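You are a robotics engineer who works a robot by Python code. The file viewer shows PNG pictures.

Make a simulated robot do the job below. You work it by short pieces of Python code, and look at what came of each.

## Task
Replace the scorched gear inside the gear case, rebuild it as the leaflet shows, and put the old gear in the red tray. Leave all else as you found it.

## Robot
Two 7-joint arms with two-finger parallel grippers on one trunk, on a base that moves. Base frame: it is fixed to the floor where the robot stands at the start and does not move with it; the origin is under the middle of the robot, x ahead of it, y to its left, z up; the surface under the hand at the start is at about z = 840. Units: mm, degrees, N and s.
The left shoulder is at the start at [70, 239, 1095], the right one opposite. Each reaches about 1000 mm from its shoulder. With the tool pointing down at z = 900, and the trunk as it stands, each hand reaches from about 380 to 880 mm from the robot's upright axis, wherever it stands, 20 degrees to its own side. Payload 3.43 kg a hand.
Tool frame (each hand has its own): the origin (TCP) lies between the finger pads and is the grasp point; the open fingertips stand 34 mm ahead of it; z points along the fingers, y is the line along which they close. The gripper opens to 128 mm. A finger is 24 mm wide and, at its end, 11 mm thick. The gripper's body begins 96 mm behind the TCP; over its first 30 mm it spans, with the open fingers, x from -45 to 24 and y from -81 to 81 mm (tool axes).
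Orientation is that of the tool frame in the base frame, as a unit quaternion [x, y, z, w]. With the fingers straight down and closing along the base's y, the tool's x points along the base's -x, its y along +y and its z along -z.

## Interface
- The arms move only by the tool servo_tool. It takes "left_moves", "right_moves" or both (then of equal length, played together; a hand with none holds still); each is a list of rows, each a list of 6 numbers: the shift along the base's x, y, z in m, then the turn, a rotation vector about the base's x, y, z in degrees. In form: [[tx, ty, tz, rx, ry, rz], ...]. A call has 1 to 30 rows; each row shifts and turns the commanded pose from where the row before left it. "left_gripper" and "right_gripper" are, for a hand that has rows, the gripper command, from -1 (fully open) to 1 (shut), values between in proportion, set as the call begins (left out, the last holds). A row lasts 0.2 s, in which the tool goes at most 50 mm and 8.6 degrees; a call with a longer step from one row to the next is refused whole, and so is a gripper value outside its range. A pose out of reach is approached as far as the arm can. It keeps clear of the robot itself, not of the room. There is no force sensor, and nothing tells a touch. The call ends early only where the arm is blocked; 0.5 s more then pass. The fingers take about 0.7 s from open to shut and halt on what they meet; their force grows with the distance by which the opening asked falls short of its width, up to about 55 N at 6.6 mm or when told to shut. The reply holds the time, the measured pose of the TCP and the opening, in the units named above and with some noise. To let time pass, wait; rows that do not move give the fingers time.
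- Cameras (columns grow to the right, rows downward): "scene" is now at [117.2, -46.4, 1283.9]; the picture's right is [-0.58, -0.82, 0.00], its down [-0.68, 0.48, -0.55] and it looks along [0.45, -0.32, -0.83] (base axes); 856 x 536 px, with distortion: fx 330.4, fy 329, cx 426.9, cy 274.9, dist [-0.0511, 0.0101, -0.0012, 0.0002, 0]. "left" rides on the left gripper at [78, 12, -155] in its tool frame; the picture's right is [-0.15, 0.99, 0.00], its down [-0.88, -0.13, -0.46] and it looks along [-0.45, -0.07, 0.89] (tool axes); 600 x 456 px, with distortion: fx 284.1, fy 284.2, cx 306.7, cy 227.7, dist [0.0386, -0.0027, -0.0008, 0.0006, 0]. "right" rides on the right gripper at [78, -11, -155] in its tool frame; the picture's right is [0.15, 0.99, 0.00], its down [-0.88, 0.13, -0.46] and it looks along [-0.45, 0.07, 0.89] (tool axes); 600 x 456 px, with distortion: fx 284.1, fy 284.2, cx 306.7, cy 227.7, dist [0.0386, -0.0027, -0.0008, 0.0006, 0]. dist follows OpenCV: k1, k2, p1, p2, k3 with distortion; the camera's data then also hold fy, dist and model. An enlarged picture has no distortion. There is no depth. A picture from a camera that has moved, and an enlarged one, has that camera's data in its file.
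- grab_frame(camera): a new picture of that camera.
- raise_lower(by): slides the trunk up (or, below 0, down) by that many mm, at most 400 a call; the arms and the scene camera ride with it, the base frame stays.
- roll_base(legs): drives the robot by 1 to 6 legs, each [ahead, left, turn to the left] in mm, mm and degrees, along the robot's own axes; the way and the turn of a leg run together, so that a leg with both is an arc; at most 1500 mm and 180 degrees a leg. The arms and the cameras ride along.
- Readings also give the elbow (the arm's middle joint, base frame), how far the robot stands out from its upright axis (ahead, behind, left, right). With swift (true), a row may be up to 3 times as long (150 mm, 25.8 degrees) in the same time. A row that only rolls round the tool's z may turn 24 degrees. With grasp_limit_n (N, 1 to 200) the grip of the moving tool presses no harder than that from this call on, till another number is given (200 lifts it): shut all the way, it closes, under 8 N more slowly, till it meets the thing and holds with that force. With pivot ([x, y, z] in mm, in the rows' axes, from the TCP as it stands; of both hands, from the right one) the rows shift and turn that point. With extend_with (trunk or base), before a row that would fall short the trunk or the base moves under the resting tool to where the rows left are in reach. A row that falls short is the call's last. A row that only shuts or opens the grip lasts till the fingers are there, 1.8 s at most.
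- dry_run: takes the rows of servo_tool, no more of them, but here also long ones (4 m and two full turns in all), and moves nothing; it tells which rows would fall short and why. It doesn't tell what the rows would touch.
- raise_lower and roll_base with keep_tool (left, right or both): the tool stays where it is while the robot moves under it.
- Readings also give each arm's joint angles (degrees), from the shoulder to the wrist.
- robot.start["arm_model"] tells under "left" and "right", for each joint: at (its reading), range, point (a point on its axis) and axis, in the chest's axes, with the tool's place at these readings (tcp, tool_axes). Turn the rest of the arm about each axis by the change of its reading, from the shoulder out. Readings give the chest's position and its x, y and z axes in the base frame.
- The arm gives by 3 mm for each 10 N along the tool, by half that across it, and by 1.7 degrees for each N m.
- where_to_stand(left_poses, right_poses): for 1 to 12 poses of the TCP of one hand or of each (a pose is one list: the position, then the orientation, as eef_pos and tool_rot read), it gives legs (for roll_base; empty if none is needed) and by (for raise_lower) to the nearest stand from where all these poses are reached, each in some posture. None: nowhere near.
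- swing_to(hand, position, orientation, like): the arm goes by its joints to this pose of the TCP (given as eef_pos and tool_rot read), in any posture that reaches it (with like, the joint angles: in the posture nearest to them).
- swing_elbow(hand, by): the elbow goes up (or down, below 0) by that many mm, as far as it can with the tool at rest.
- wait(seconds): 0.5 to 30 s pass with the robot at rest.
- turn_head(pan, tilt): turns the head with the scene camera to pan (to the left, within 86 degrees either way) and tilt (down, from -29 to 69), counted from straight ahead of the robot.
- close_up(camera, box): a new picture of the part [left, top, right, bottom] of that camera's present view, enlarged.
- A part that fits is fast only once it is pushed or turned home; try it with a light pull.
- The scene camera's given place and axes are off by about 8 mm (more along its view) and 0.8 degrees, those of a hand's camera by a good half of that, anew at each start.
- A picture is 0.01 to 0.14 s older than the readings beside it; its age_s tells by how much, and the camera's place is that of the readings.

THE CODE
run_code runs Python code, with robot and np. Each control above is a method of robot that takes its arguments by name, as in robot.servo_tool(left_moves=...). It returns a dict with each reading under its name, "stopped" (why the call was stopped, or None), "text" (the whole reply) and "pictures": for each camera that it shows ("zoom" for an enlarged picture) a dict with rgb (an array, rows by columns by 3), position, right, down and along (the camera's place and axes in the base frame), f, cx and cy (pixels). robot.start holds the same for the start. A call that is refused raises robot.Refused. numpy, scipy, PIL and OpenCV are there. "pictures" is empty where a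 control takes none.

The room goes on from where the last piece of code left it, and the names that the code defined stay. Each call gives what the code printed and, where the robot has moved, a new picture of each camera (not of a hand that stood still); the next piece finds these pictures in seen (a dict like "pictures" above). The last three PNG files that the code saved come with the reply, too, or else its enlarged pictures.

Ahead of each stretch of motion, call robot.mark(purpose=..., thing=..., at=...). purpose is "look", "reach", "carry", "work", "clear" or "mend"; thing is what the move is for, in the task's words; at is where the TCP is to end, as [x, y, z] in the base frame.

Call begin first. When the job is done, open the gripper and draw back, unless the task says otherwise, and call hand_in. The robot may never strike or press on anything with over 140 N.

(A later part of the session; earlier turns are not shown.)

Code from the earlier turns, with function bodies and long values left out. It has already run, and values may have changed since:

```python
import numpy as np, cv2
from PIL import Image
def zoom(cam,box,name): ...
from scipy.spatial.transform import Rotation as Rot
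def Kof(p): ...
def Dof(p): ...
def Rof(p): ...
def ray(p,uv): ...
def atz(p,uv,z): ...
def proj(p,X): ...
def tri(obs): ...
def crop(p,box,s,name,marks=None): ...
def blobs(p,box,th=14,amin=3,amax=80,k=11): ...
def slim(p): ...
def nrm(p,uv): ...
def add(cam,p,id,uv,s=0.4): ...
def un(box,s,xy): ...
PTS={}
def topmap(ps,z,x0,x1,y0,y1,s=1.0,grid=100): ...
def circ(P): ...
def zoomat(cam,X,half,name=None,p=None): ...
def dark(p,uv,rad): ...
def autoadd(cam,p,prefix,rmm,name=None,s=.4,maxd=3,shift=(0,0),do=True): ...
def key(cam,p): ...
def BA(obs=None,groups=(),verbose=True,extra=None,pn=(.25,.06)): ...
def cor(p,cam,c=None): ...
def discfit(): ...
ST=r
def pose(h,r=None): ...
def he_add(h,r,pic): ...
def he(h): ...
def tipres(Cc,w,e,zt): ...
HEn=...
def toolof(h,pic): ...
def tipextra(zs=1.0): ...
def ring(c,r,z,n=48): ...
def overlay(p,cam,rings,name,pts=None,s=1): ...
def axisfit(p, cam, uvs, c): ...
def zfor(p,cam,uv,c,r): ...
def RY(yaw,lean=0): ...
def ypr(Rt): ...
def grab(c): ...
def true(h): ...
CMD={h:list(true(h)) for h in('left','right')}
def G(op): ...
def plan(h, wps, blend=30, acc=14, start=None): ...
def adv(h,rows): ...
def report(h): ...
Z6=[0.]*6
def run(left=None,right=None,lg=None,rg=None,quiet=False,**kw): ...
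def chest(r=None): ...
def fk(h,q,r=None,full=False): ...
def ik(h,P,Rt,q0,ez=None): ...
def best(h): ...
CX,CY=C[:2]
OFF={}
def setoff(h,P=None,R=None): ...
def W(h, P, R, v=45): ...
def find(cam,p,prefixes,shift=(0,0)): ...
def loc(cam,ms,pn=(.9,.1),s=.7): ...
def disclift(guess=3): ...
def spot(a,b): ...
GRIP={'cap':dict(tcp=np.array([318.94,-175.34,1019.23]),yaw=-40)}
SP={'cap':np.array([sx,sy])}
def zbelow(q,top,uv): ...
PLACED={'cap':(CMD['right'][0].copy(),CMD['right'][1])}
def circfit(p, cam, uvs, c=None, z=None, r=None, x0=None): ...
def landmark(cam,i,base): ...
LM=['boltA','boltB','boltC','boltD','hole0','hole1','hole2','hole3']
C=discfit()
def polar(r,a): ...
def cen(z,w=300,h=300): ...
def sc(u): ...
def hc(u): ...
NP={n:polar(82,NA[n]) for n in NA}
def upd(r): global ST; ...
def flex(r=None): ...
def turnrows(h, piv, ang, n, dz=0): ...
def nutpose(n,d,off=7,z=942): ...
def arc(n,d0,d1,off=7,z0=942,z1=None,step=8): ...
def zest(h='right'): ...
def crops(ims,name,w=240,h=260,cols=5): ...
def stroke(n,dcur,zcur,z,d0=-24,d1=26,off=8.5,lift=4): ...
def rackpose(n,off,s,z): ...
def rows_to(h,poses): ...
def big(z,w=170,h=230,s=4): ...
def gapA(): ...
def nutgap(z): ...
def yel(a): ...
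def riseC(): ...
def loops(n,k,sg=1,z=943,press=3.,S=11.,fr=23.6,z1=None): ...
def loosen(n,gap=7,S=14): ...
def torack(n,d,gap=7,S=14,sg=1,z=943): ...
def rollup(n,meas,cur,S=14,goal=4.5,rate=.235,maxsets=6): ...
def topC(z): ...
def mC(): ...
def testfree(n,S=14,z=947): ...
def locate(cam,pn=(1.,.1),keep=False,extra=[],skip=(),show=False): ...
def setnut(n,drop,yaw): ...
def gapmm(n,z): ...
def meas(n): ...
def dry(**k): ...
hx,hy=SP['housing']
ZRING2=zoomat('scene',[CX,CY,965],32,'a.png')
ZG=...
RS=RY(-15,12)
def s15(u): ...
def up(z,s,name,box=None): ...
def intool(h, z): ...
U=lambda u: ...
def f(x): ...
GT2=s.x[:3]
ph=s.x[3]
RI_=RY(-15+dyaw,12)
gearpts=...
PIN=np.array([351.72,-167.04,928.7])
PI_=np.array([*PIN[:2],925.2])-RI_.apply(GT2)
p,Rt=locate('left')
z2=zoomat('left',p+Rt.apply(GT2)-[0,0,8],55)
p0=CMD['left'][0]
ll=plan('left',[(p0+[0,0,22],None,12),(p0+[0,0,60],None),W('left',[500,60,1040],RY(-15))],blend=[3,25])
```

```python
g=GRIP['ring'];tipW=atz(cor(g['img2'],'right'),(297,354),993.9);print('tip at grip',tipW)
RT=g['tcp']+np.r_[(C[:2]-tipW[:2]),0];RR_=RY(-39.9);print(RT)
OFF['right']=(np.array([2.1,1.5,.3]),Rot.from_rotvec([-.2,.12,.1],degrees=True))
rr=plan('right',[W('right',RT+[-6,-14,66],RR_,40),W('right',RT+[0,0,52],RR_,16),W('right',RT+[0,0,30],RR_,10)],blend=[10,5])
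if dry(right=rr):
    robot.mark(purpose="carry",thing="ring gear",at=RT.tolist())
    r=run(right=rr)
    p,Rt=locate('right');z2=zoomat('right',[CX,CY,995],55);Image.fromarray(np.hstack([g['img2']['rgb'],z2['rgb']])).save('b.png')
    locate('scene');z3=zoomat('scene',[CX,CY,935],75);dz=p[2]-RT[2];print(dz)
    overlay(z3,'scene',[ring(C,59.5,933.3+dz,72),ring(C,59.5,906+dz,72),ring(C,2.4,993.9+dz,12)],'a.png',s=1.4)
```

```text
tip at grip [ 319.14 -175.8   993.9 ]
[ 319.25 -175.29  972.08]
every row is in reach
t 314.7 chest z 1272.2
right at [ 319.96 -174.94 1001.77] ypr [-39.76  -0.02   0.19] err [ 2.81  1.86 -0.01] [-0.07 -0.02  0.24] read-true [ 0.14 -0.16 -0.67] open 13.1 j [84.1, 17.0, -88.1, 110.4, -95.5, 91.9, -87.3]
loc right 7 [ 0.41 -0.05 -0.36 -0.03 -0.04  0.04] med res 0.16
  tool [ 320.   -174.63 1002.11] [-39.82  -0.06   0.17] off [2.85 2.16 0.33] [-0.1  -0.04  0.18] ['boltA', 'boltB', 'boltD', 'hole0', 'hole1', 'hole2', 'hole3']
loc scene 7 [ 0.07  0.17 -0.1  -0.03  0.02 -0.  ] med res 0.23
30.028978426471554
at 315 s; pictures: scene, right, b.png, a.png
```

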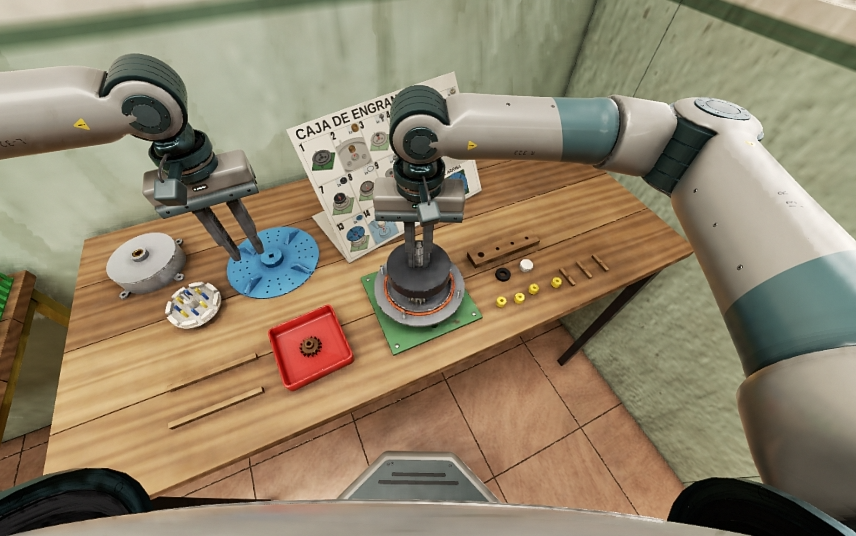

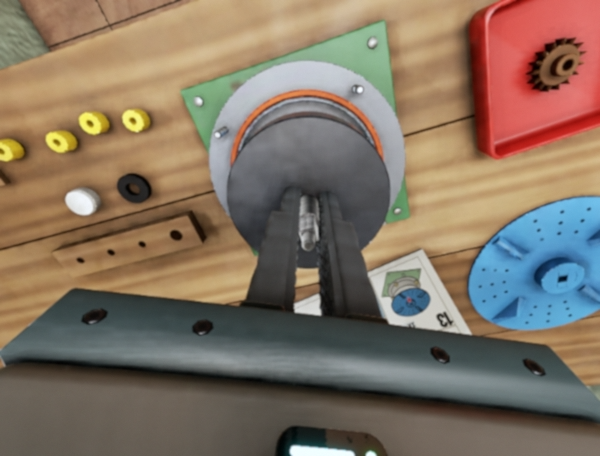

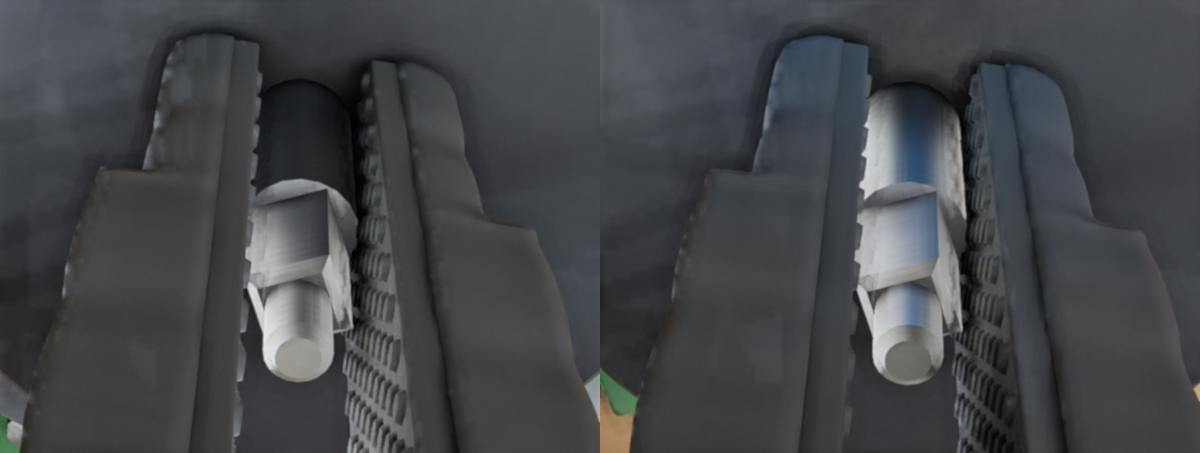

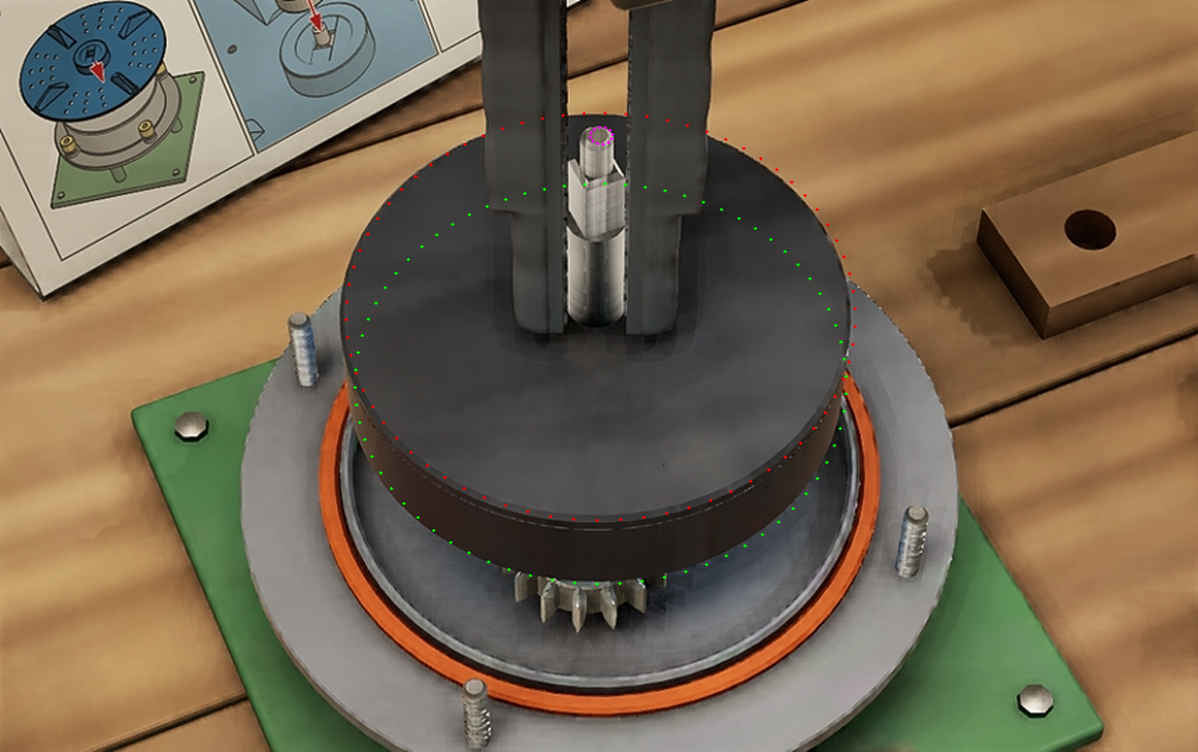

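```python
setoff('right');OFF['right']=(OFF['right'][0],Rot.from_rotvec([-.15,.05,.18],degrees=True))
robot.mark(purpose="work",thing="ring gear",at=RT.tolist())
r=run(right=plan('right',[W('right',RT+[0,0,16],RR_,7),W('right',RT+[0,0,6],RR_,2.5)],blend=1))
p,Rt=locate('right');print(p-RT)
locate('scene');z3=zoomat('scene',[CX,CY,935],75);dz=6
overlay(z3,'scene',[ring(C,59.5,933.3+dz,72),ring(C,59.5,906+dz,72),ring(C,2.4,993.9+dz,12)],'a.png',s=1.4);
```

```text
off right [2.85 2.16 0.33] [-0.1  -0.04  0.18]
t 316.3 chest z 1272.2
right at [ 317.96 -176.88  977.28] ypr [-39.75  -0.04   0.17] err [ 1.56  0.57 -0.47] [-0.04 -0.09  0.33] read-true [0.64 0.38 0.62] open 13.1 j [82.2, 17.3, -89.6, 110.3, -97.9, 90.6, -87.6]
loc right 7 [ 0.94 -0.16 -1.02 -0.03 -0.04  0.05] med res 0.13
  tool [ 317.92 -175.9   978.16] [-39.82  -0.06   0.16] off [1.52 1.55 0.41] [-0.07 -0.1   0.26] ['boltA', 'boltB', 'boltD', 'hole0', 'hole1', 'hole2', 'hole3']
[-1.33 -0.61  6.08]
loc scene 7 [ 0.07  0.15 -0.08 -0.03  0.02  0.  ] med res 0.2
at 316 s; pictures: scene, right, a.png
```

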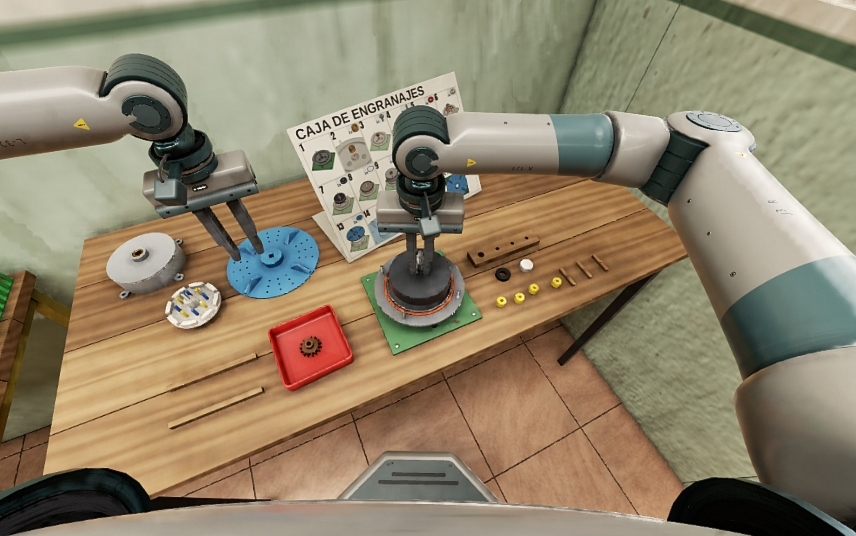

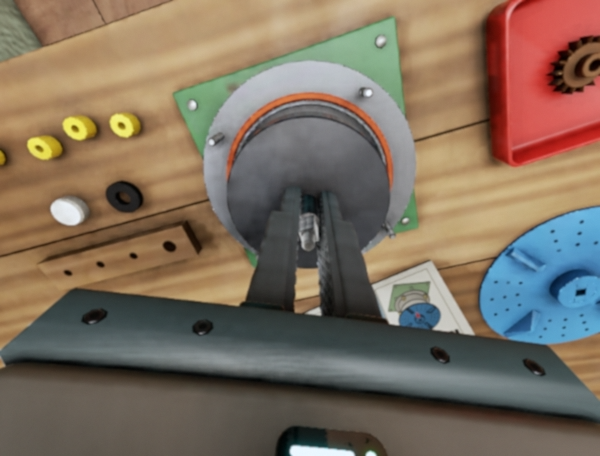

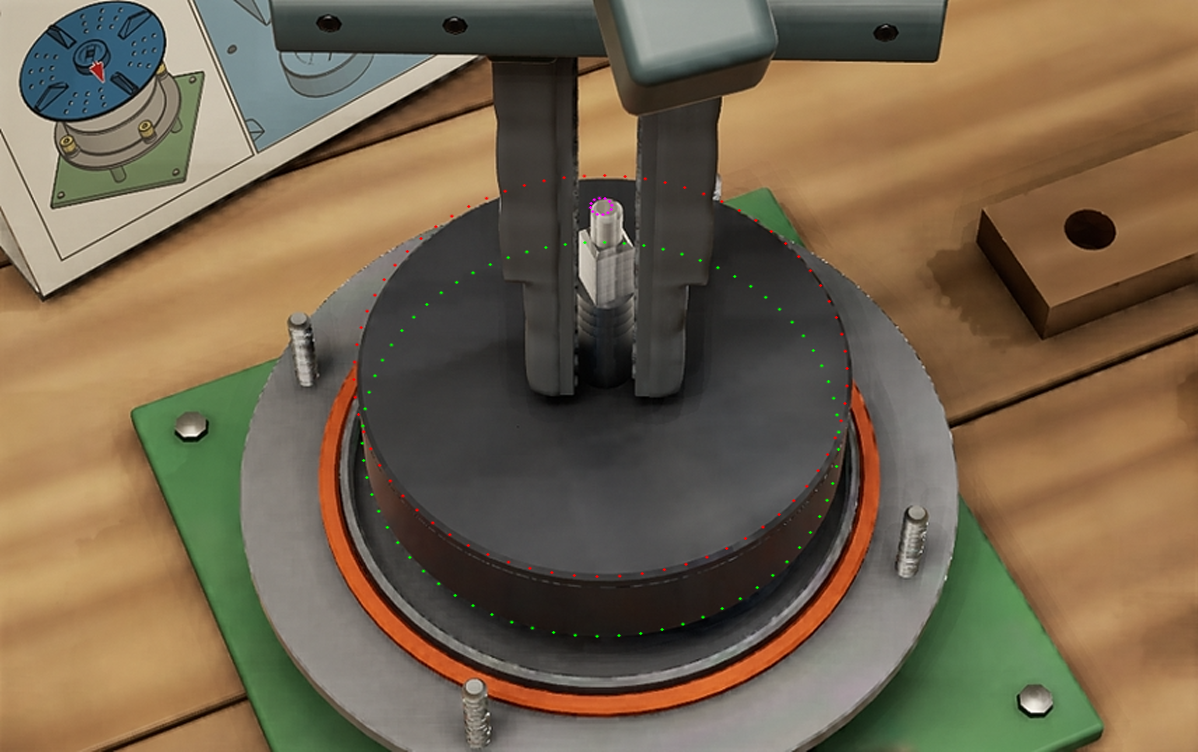

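```python
robot.mark(purpose="work",thing="ring gear",at=RT.tolist())
r=run(right=[[.0008,.0004,-.001,0,0,0],[.0002,.0001,-.002,0,0,0],[0,0,-.002,0,0,0],[0,0,-.0025,0,0,0]])
p,Rt=locate('right');print(p-RT);flex()
locate('scene');z3=zoomat('scene',[CX,CY,925],75);dz=0
overlay(z3,'scene',[ring(C,59.5,933.3+dz,72),ring(C,59.5,906+dz,72),ring(C,2.4,993.9+dz,12)],'a.png',s=1.4);
```

```text
t 317.3 chest z 1272.3
right at [ 319.32 -175.67  972.89] ypr [-39.86  -0.11   0.16] err [1.91 1.28 2.63] [-0.1  -0.14  0.22] read-true [-0.92 -0.03 -2.49] open 13.1 j [81.7, 17.0, -89.9, 109.8, -98.6, 90.3, -87.8]
loc right 7 [ 0.77 -0.24  0.72 -0.02  0.01 -0.03] med res 0.14
  tool [ 319.9  -175.08  972.17] [-39.83  -0.14   0.16] off [2.49 1.87 1.92] [-0.12 -0.16  0.25] ['boltA', 'boltB', 'boltD', 'hole0', 'hole1', 'hole2', 'hole3']
[0.64 0.21 0.09]
chest [-66.3, 144.3, 1272.3] [0.0039, -0.0017, 1.0] scene cam [  34.    61.6 1463.7] elbow [84.3, -421.2, 1208.2] left [499.6, 60.2, 1039.2]
loc scene 7 [ 0.06  0.16 -0.08 -0.03  0.02 -0.  ] med res 0.21
at 317 s; pictures: scene, right, a.png
```

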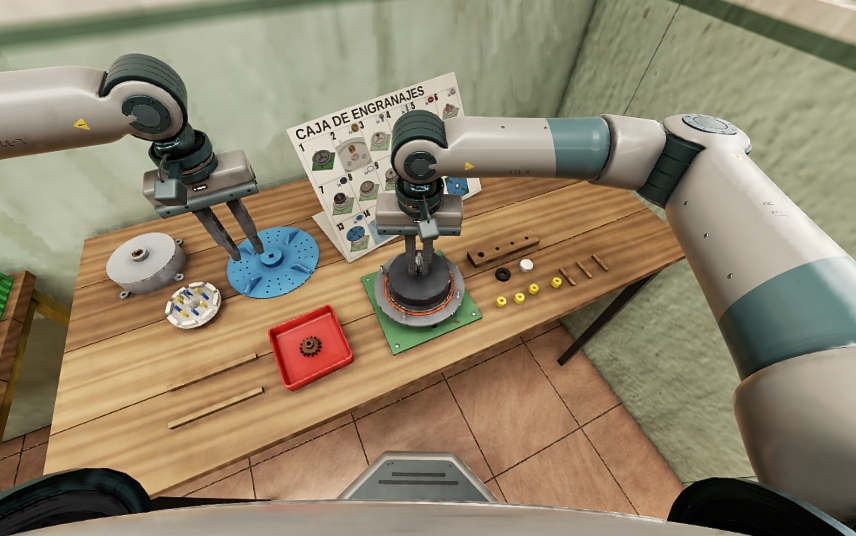

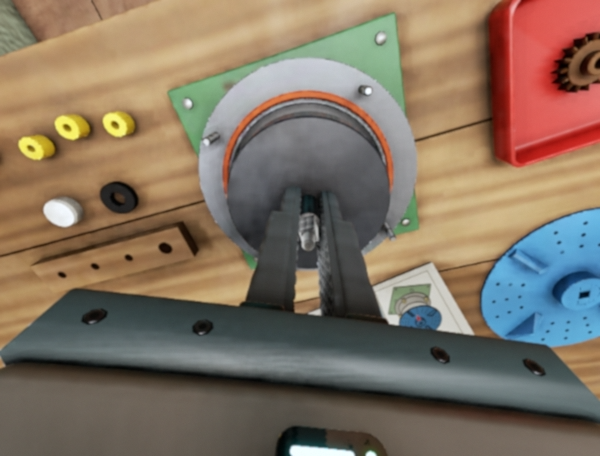

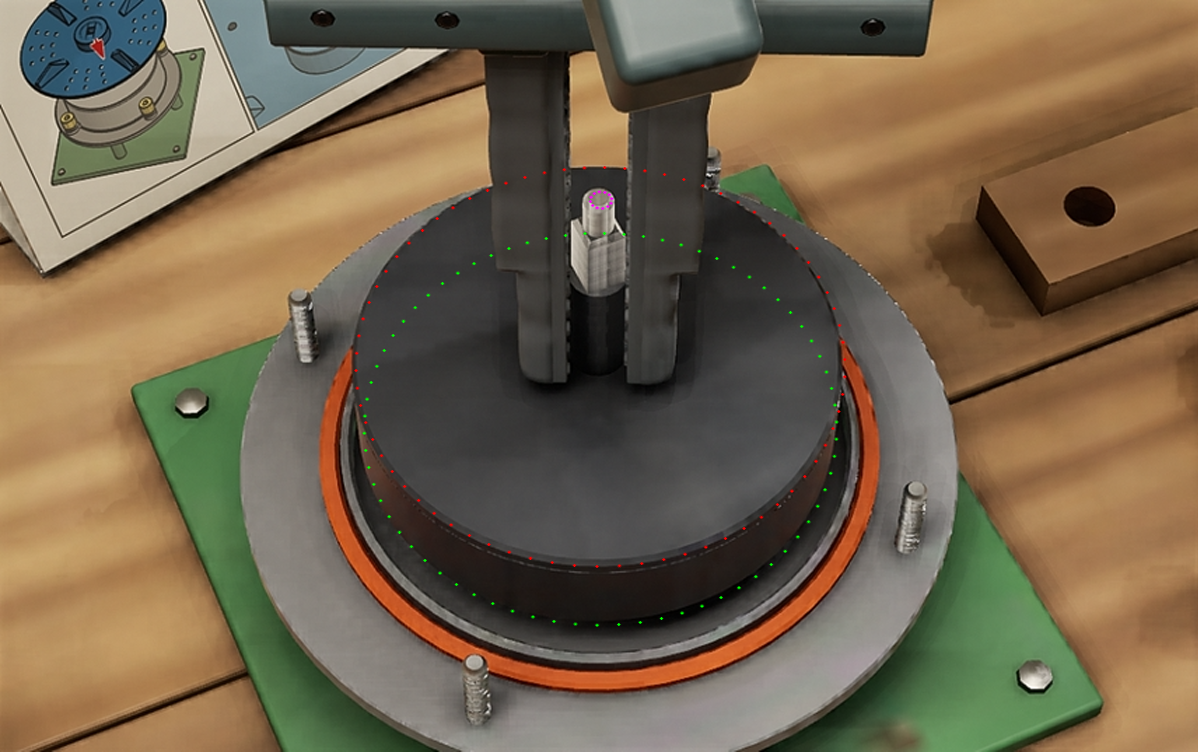

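```python
robot.mark(purpose="clear",thing="ring gear",at=[*SP['A'],990])
r=run(right=[[-.0005,-.0002,.0012,0,0,0]],quiet=True);r=run(right=[Z6],rg=30,quiet=True)
OFF['right']=(np.array([2.,1.5,.4]),Rot.from_rotvec([-.1,.1,0],degrees=True))
p0=CMD['right'][0]
rr=plan('right',[(p0+[0,0,30],None,14),(p0+[0,0,78],None,30),W('right',[190,-370,1030],RY(-60))],blend=[3,12])
pc,Rc_=PLACED['housing']
ll=plan('left',[(pc+[-20,-15,75],Rc_),(pc+[0,0,50],Rc_,22),(pc+[0,0,20],Rc_,14)],blend=[20,8])
if dry(right=rr,left=ll):
    robot.mark(purpose="reach",thing="housing",at=[hx,hy,923])
    r=run(right=rr,left=ll,lg=47)
    locate('scene');z3=zoomat('scene',[CX,CY,965],32);Image.fromarray(np.hstack([cen(ZRING2,400,500),cen(z3,400,500)])).save('a.png');ZRING3=z3
    z1=zoomat('left',[hx,hy,898],55,'b.png')
```

```text
every row is in reach
t 321.7 chest z 1265.5
left at [772.06 256.76 941.76] ypr [-15.19   0.04  -0.11] err [ 1.69  4.85 -0.3 ] [ 0.14  0.09 -0.14] read-true [-1.06 -0.76 -0.26] open 46.7 j [87.8, 71.5, -100.9, 78.9, -88.1, 76.9, -147.6]
right at [ 190.38 -369.83 1029.83] ypr [-60.16   0.08   0.19] err [2.38 1.67 0.23] [ 0.06 -0.02 -0.16] read-true [-0.78 -0.07 -1.63] open 29.9 j [84.8, 47.2, -83.0, 117.5, -91.8, 94.2, -90.1]
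loc scene 7 [ 0.08  0.16 -0.09 -0.03  0.02  0.  ] med res 0.2
at 322 s; pictures: scene, right, left, a.png, b.png
```

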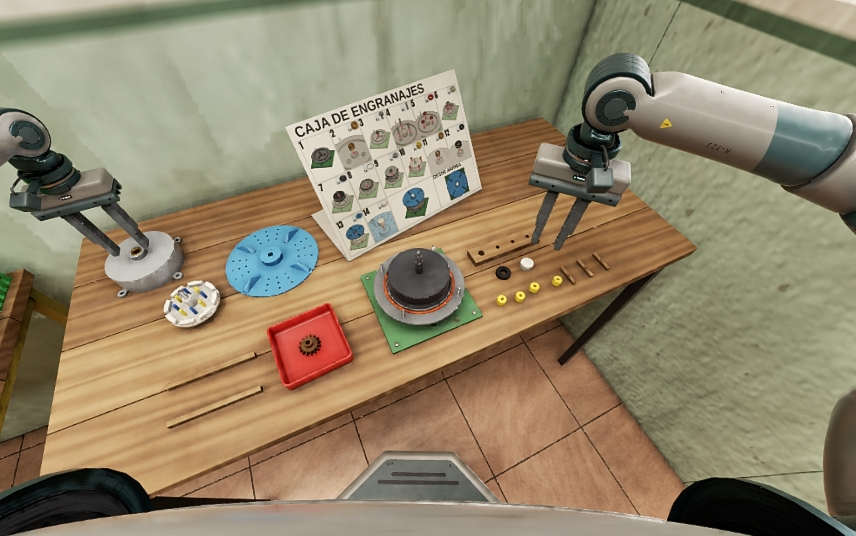

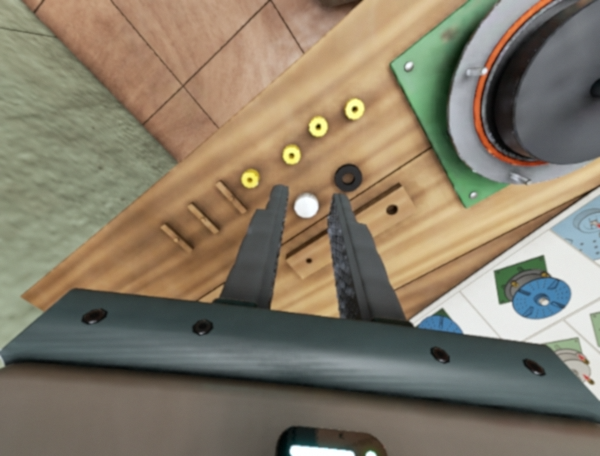

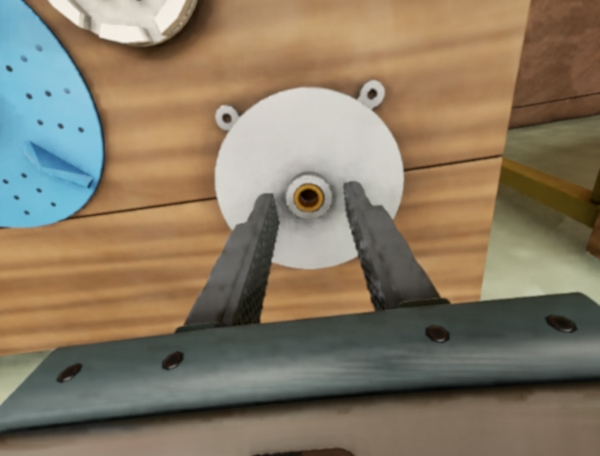

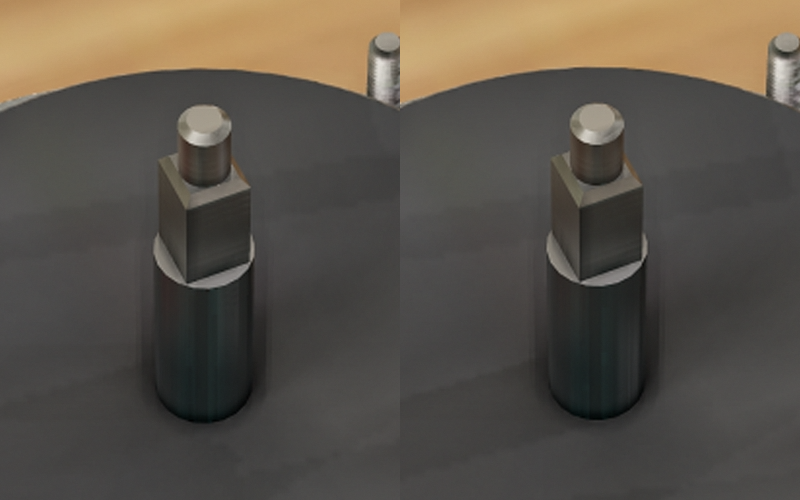

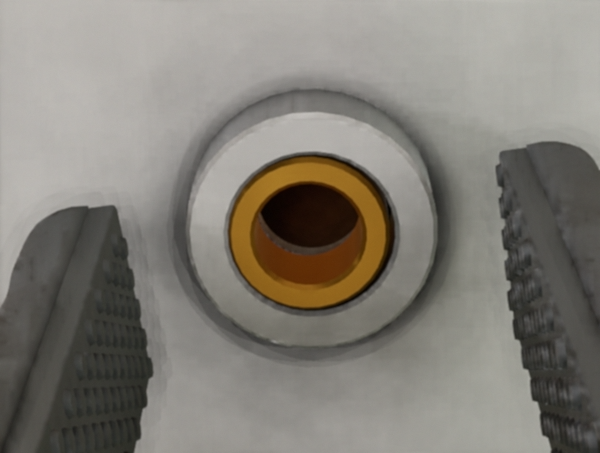

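```python
print({k:(v[0].round(1),np.round(ypr(v[1]),2)) for k,v in PLACED.items()})
print({k:(v[0].round(1),np.round(ypr(v[1]),2)) for k,v in CMD.items()})
print({k:list(v.keys()) for k,v in GRIP.items()})
print(SP)
```

```text
{'cap': (array([ 228. , -420.8,  874.5]), array([-39.9 ,  -0.27,   0.22])), 'disc': (array([612.5,  22. , 881.1]), array([-15.05,  -0.03,  -0.1 ])), 'seal': (array([ 244.5, -359.1,  876.1]), array([-39.9 ,  -0.22,   0.12])), 'A': (array([ 191.8, -295.7,  882.3]), array([-60.  ,  -0.14,   0.15])), 'C': (array([ 179.2, -340.4,  881.9]), array([-59.9 ,  -0.14,   0.15])), 'B': (array([ 167.5, -384.8,  882. ]), array([-149.9 ,    0.15,    0.14])), 'D': (array([ 156. , -430.8,  881.3]), array([-150.  ,    0.19,    0.17])), 'housing': (array([770.4, 251.9, 922.1]), array([-15.05,  -0.08,  -0.22]))}
{'left': (array([770.4, 251.9, 942.1]), array([-15.05,  -0.08,  -0.22])), 'right': (array([ 188. , -371.5, 1029.6]), array([-60.  ,   0.04,   0.14]))}
{'cap': ['tcp', 'yaw'], 'disc': ['tcp', 'R', 'cmd', 'img'], 'seal': ['cmd', 'img'], 'A': ['tcp', 'R', 'cmd', 'img'], 'C': ['tcp', 'R', 'cmd', 'img'], 'B': ['tcp', 'R', 'cmd', 'img'], 'D': ['tcp', 'R', 'cmd', 'img'], 'housing': ['tcp', 'R', 'cmd', 'img', 'A', 'B'], 'ring': ['tcp', 'R', 'cmd', 'img', 'img2', 'sc'], 'old': ['tcp', 'R', 'cmd', 'img']}
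{'cap': array([ 228.72, -420.64]), 'disc': array([612.,  25.]), 'seal': array([ 244.99, -358.9 ]), 'A': array([ 192.48, -295.38]), 'C': array([ 180.73, -339.85]), 'B': array([ 168.98, -384.33]), 'D': array([ 157.23, -428.8 ]), 'housing': array([770., 255.])}
at 322 s; pictures: none, as the robot has not moved
```

```python
print(OFF['left'][0],OFF['left'][1].as_rotvec(degrees=True))
print(PTS.keys() if isinstance(PTS,dict) else len(PTS), LM)
Image.fromarray(grab('scene')['rgb']).save('a.png')
Image.fromarray(np.hstack([grab('left')['rgb'],grab('right')['rgb']])).save('b.png')
Image.fromarray(np.hstack([GRIP['housing'][k]['rgb'] for k in ['img','A','B']])).save('c.png')
```

```text
[-0.72  4.03  0.59] [0.15 0.05 0.1 ]
dict_keys(['boltA', 'boltB', 'disc0', 'disc1', 'disc10', 'disc11', 'disc12', 'disc13', 'disc14', 'disc15', 'disc16', 'disc17', 'disc18', 'disc19', 'disc2', 'disc20', 'disc21', 'disc22', 'disc23', 'disc24', 'disc25', 'disc26', 'disc27', 'disc28', 'disc29', 'disc3', 'disc30', 'disc31', 'disc32', 'disc33', 'disc34', 'disc4', 'disc5', 'disc6', 'disc7', 'disc8', 'disc9', 'dish0', 'dish1', 'dish2', 'dish3', 'dish4', 'dish5', 'dish6', 'dish7', 'dish8', 'hole0', 'hole1', 'hole2', 'hole3', 'spare', 'boltC', 'boltD']) ['boltA', 'boltB', 'boltC', 'boltD', 'hole0', 'hole1', 'hole2', 'hole3']
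at 322 s; pictures: a.png, b.png, c.png
```

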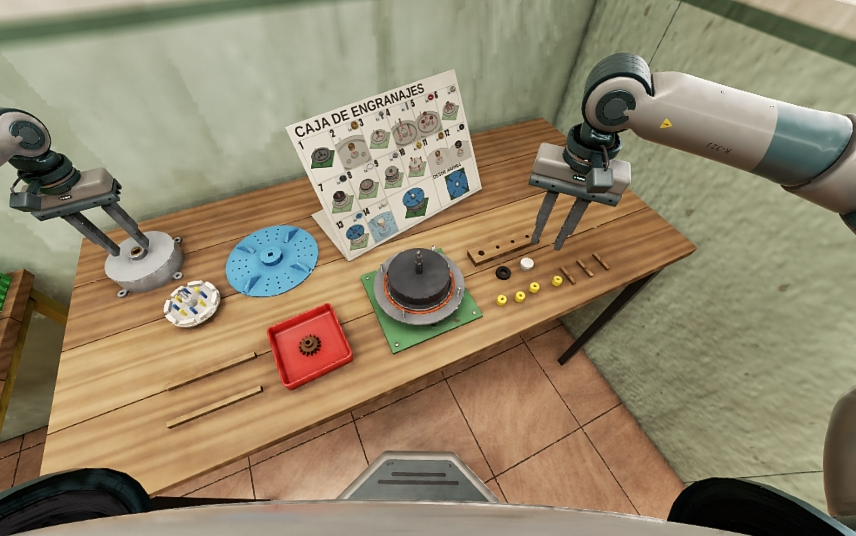

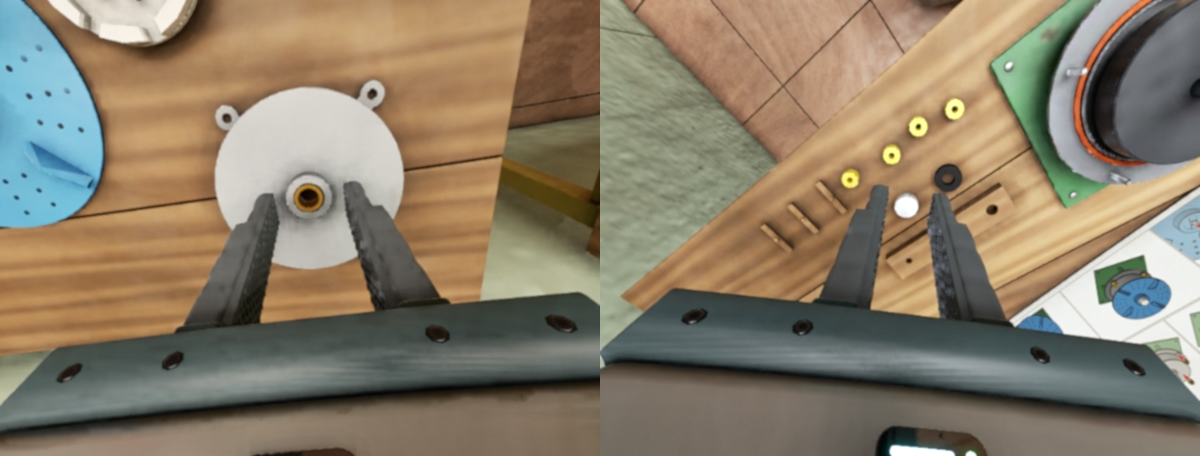

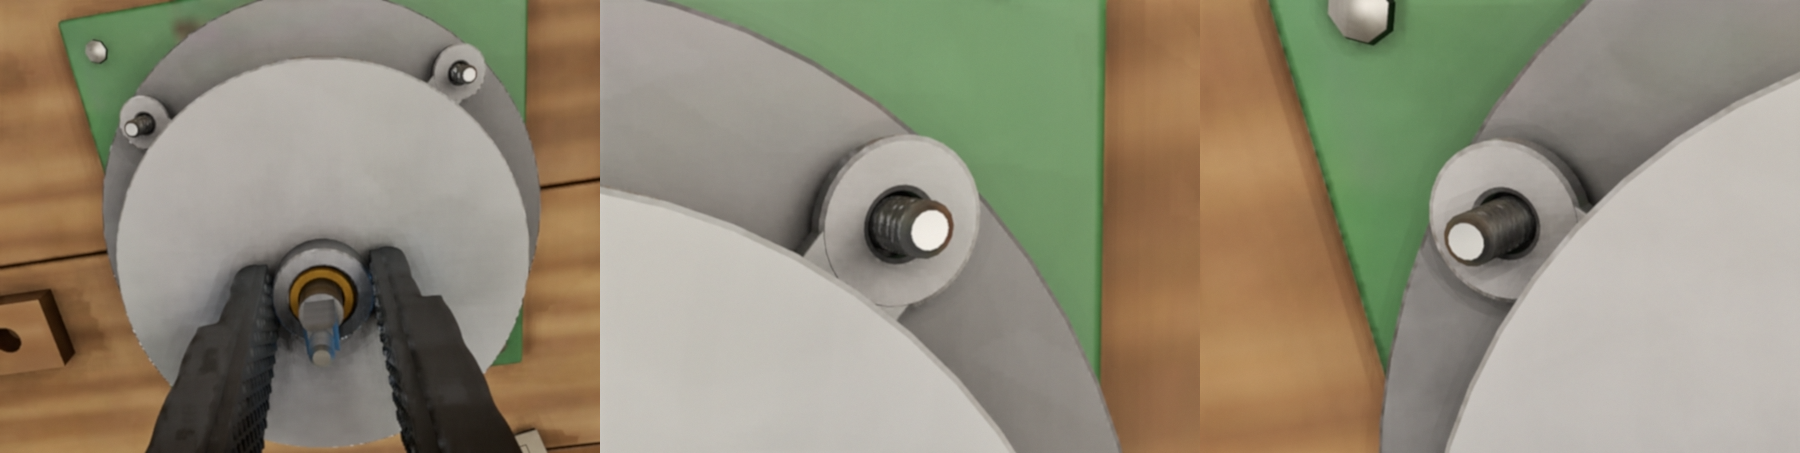

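```python
z=robot.close_up(camera='scene',box=[280,60,490,260])['pictures']['zoom']
Image.fromarray(z['rgb']).resize((z['rgb'].shape[1]*2,z['rgb'].shape[0]*2),Image.LANCZOS).save('a.png')
z1=zoomat('left',[771,256,898],50,'b.png')
z2=zoomat('scene',[CX,CY,930],71,'c.png')
print(true('left'),ST['left_eef_pos'])
```

```text
(array([772.06, 256.76, 941.76]), Rotation.from_matrix(array([[-0.97,  0.26, -0.  ],
                            [ 0.26,  0.97, -0.  ],
                            [ 0.  , -0.  , -1.  ]]))) [771.0, 256.0, 941.5]
at 322 s; pictures: a.png, b.png, c.png
```

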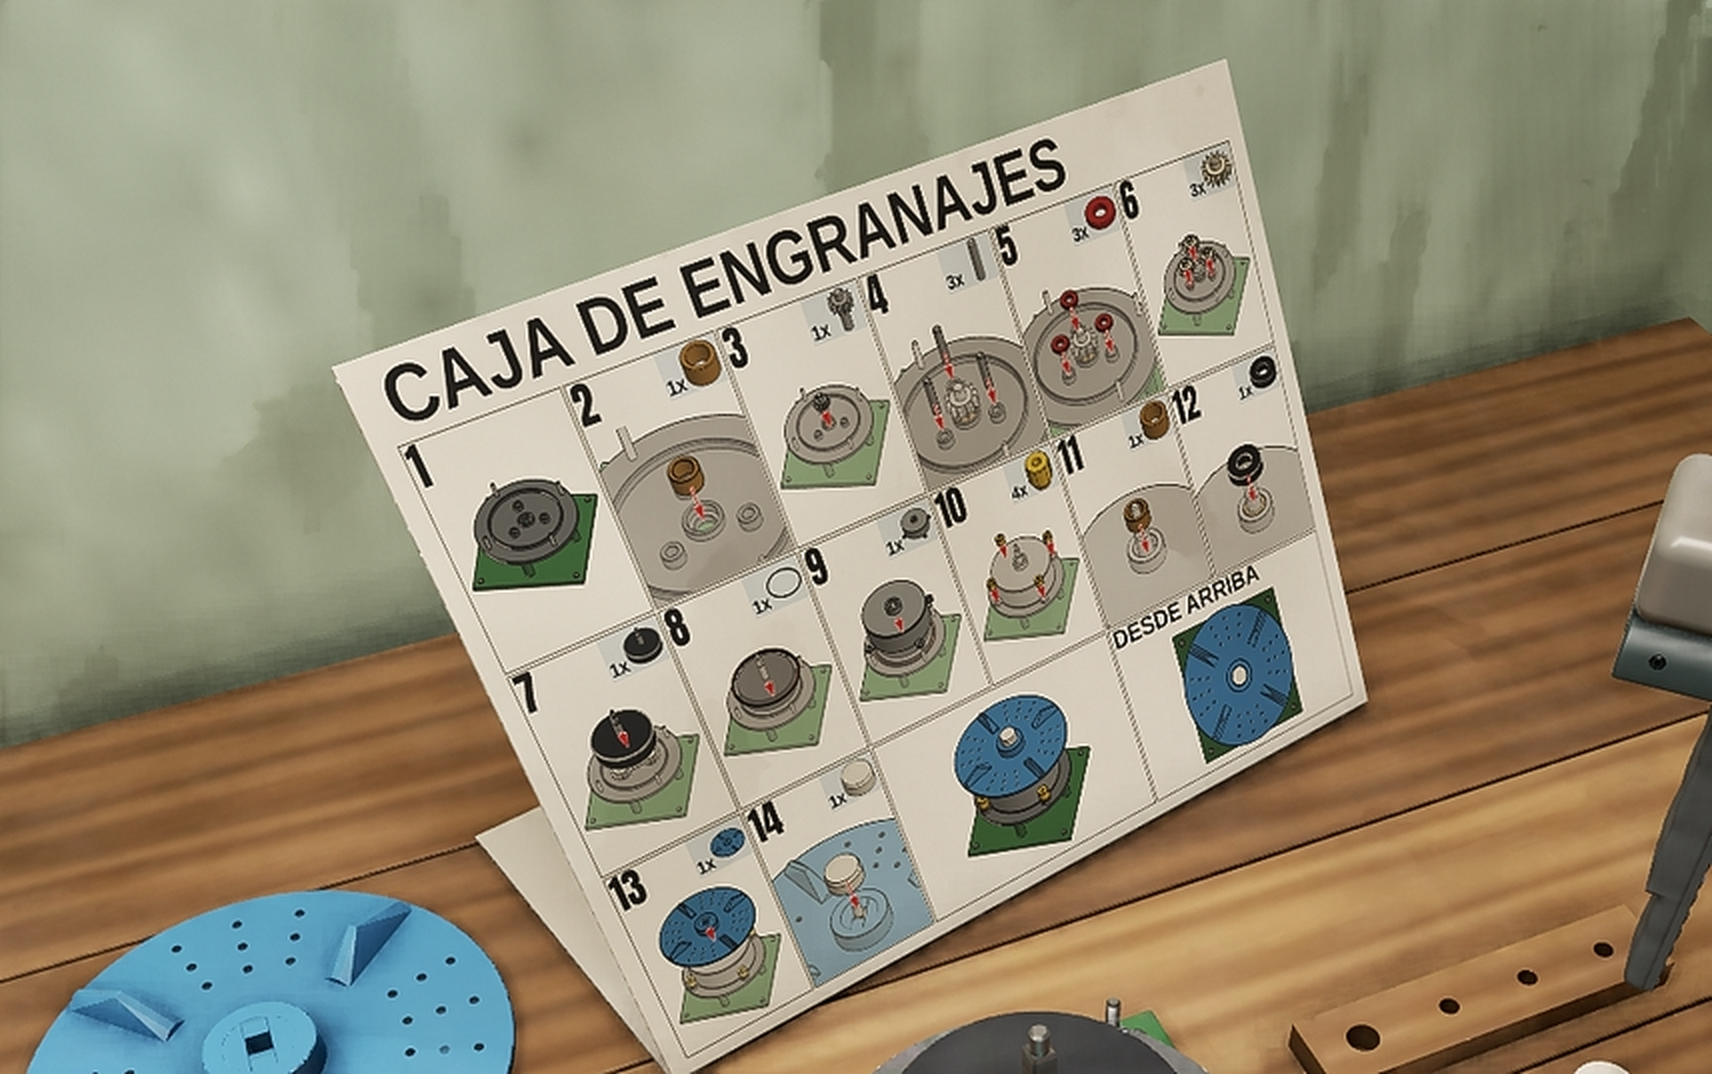

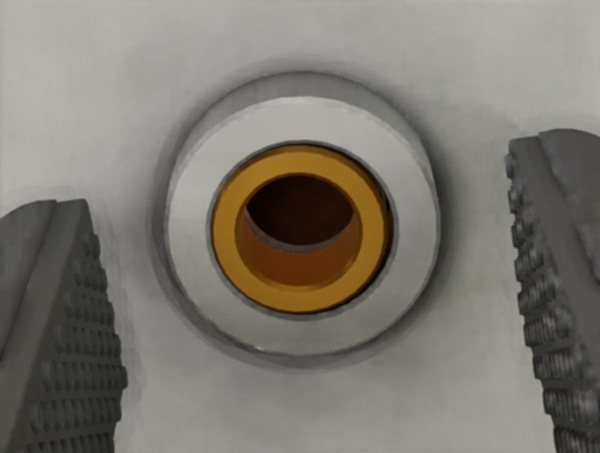

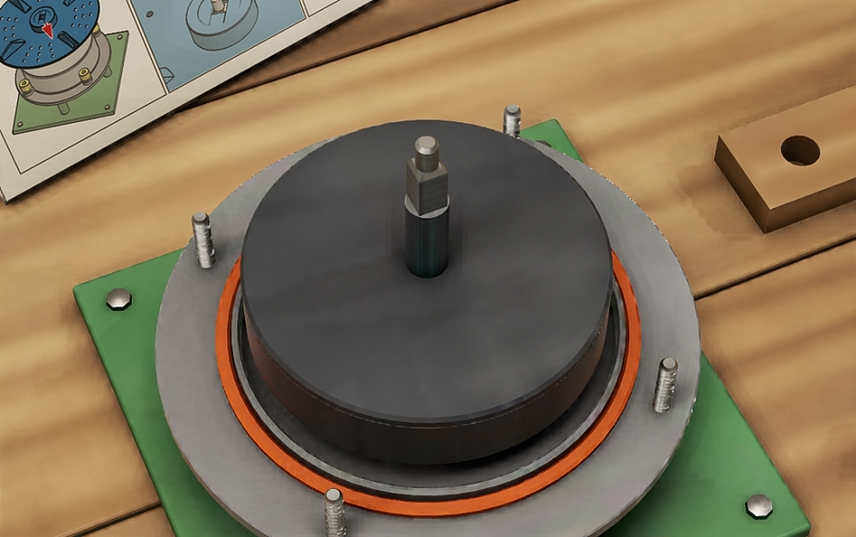

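```python
cb,zb,rb=circfit(z1,'left',[(302,96),(168,232),(438,222),(303,354),(205,138),(397,133),(205,318),(400,313)],z=898.1)
cb2=circfit(z1,'left',[(302,141),(208,232),(396,226),(303,320)],z=898.1)
pt,Rt=best('left');print(pt,ypr(Rt),CMD['left'][0])
# original
g=GRIP['housing'];print(g['tcp'],ypr(g['R']))
overlay(g['img'],'left',[ring(C,16.5,953),ring(C,11.3,953)],'a.png',s=2)
overlay(z1,'left',[ring(cb,rb,898.1),ring(cb2[0],cb2[2],898.1)],'b.png',s=2)
```

```text
c [771.57 255.99] z 898.10 r 16.52 res 0.25
c [771.86 255.84] z 898.10 r 11.50 res 0.09
[772.06 256.76 941.76] [-15.19   0.04  -0.11] [770.37 251.91 942.07]
[ 319.5  -175.69  978.2 ] [-15.05   0.15   0.08]
at 322 s; pictures: a.png, b.png
```

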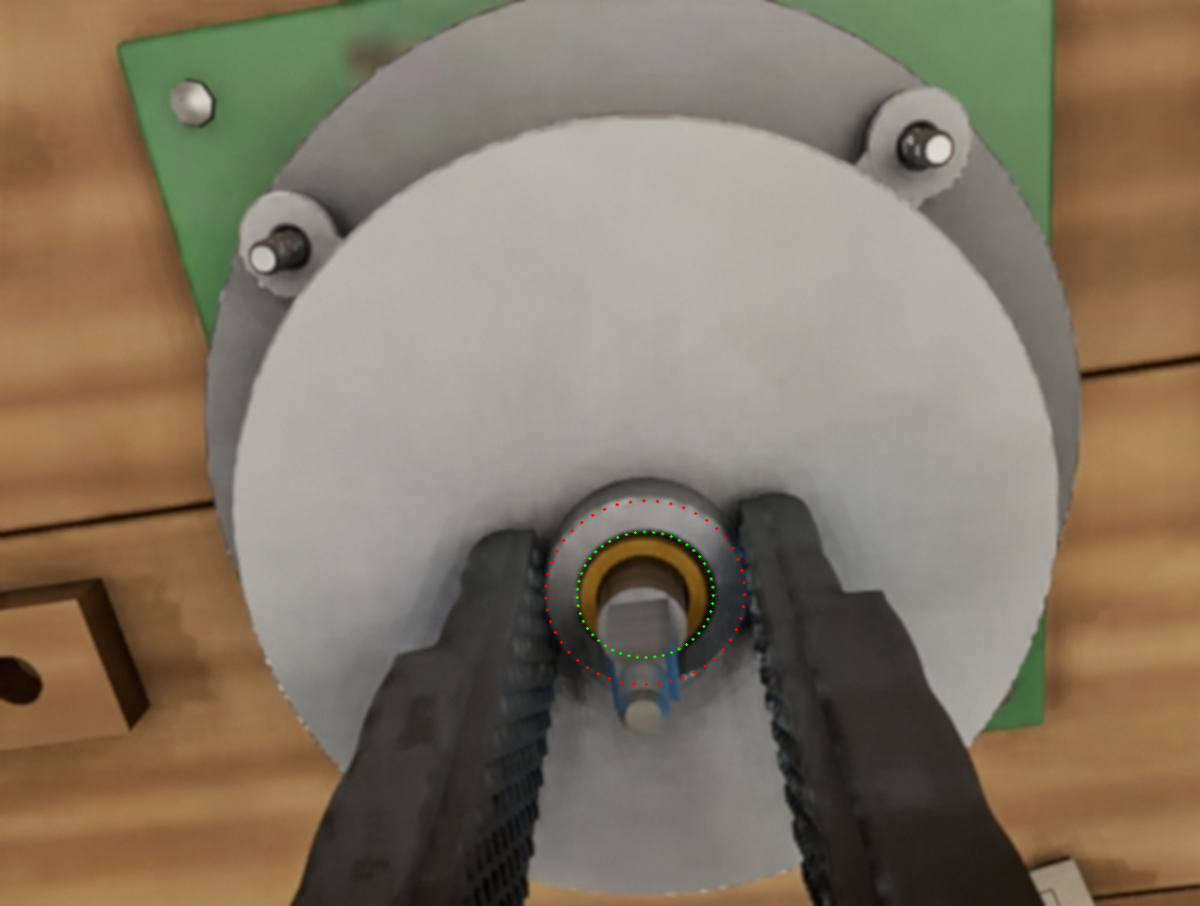

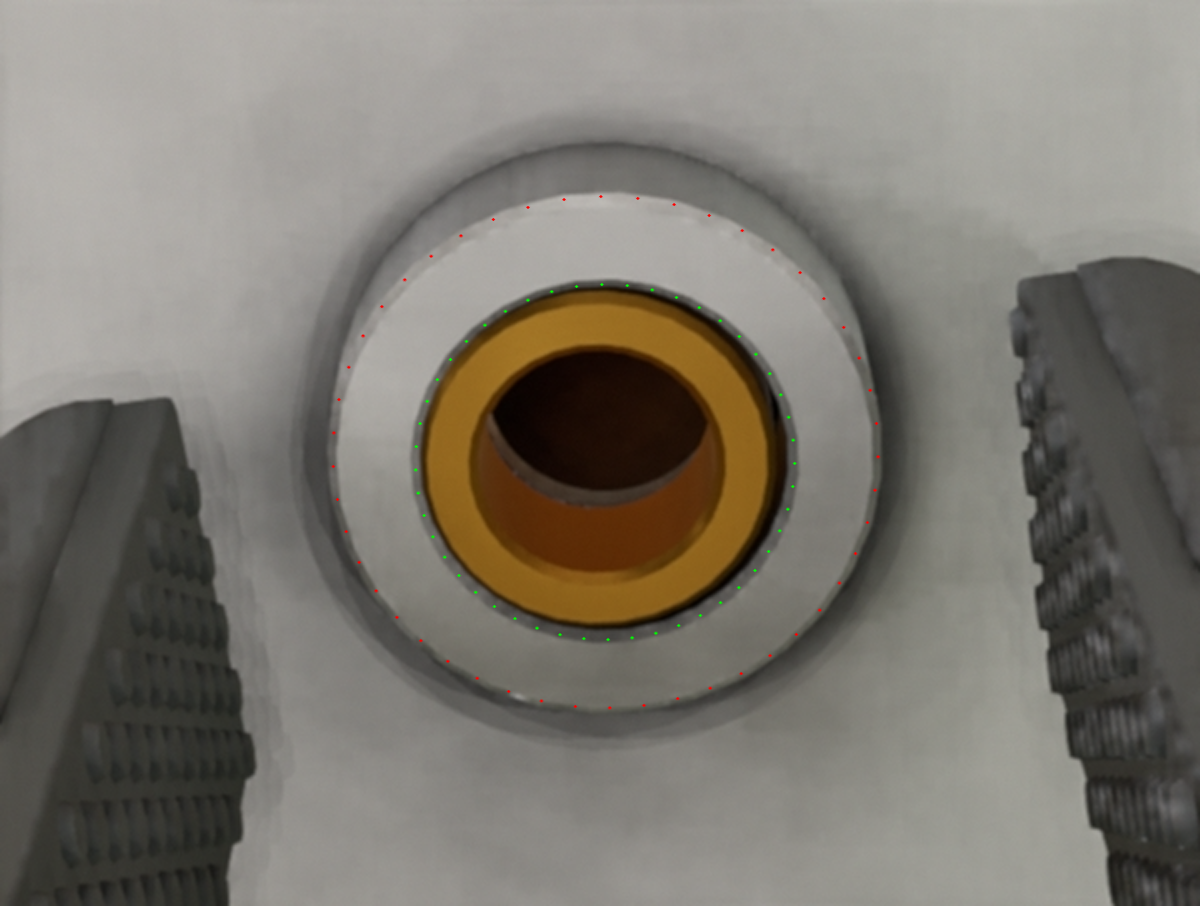

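```python
setoff('left')
robot.mark(purpose="reach",thing="gear case housing",at=[771.8,256,923.3])
run(left=plan('left',[W('left',[771.8,256.0,923.3],RY(-15.05),8)]))
run(left=[Z6],lg=0)
def sameview(h,z):
    # a close-up with the same box (in the camera's own picture) as z
    q=intool(h,z);t,Rc=HEn[h];p=grab(h);d=Rof(p).T@np.array(z['along'])
    return None
g=GRIP['housing']
pt,Rt=best('left')
def tw(X): return pt+Rt.apply(g['R'].inv().apply(np.array(X,float)-g['tcp']))
zA=zoomat('left',tw([*NP['A'],901.7]),50);zB=zoomat('left',tw([*NP['B'],901.7]),50)
a=overlay(zA,'left',[np.array([tw(x) for x in ring(NP['A'],3.9,901.7)]),np.array([tw(x) for x in ring(NP['A'],10.5,901.7)])],None)
b=overlay(zB,'left',[np.array([tw(x) for x in ring(NP['B'],3.9,901.7)]),np.array([tw(x) for x in ring(NP['B'],10.5,901.7)])],None)
a0=overlay(g['A'],'left',[ring(NP['A'],3.9,901.7),ring(NP['A'],10.5,901.7)],None);b0=overlay(g['B'],'left',[ring(NP['B'],3.9,901.7),ring(NP['B'],10.5,901.7)],None)
Image.fromarray(np.vstack([np.hstack([a,b]),np.hstack([a0,b0])])).save('a.png')
```

```text
off left [ 1.69  4.85 -0.3 ] [ 0.14  0.09 -0.14]
t 322.8 chest z 1265.5
left at [769.95 255.83 923.73] ypr [-14.7    0.22  -0.13] err [-0.16  4.68  0.13] [0.06 0.33 0.21] read-true [ 0.55 -1.13  0.07] open 46.7 j [85.9, 70.9, -101.1, 78.1, -88.1, 75.0, -147.2]
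t 323.6 chest z 1265.5
left at [769.65 255.42 923.68] ypr [-14.71   0.25  -0.14] err [-0.47  4.27  0.08] [0.06 0.37 0.19] read-true [ 0.55 -1.12  0.12] open 33.0 j [85.9, 70.9, -101.0, 78.2, -88.1, 75.0, -147.2]
at 324 s; pictures: scene, left, a.png
```

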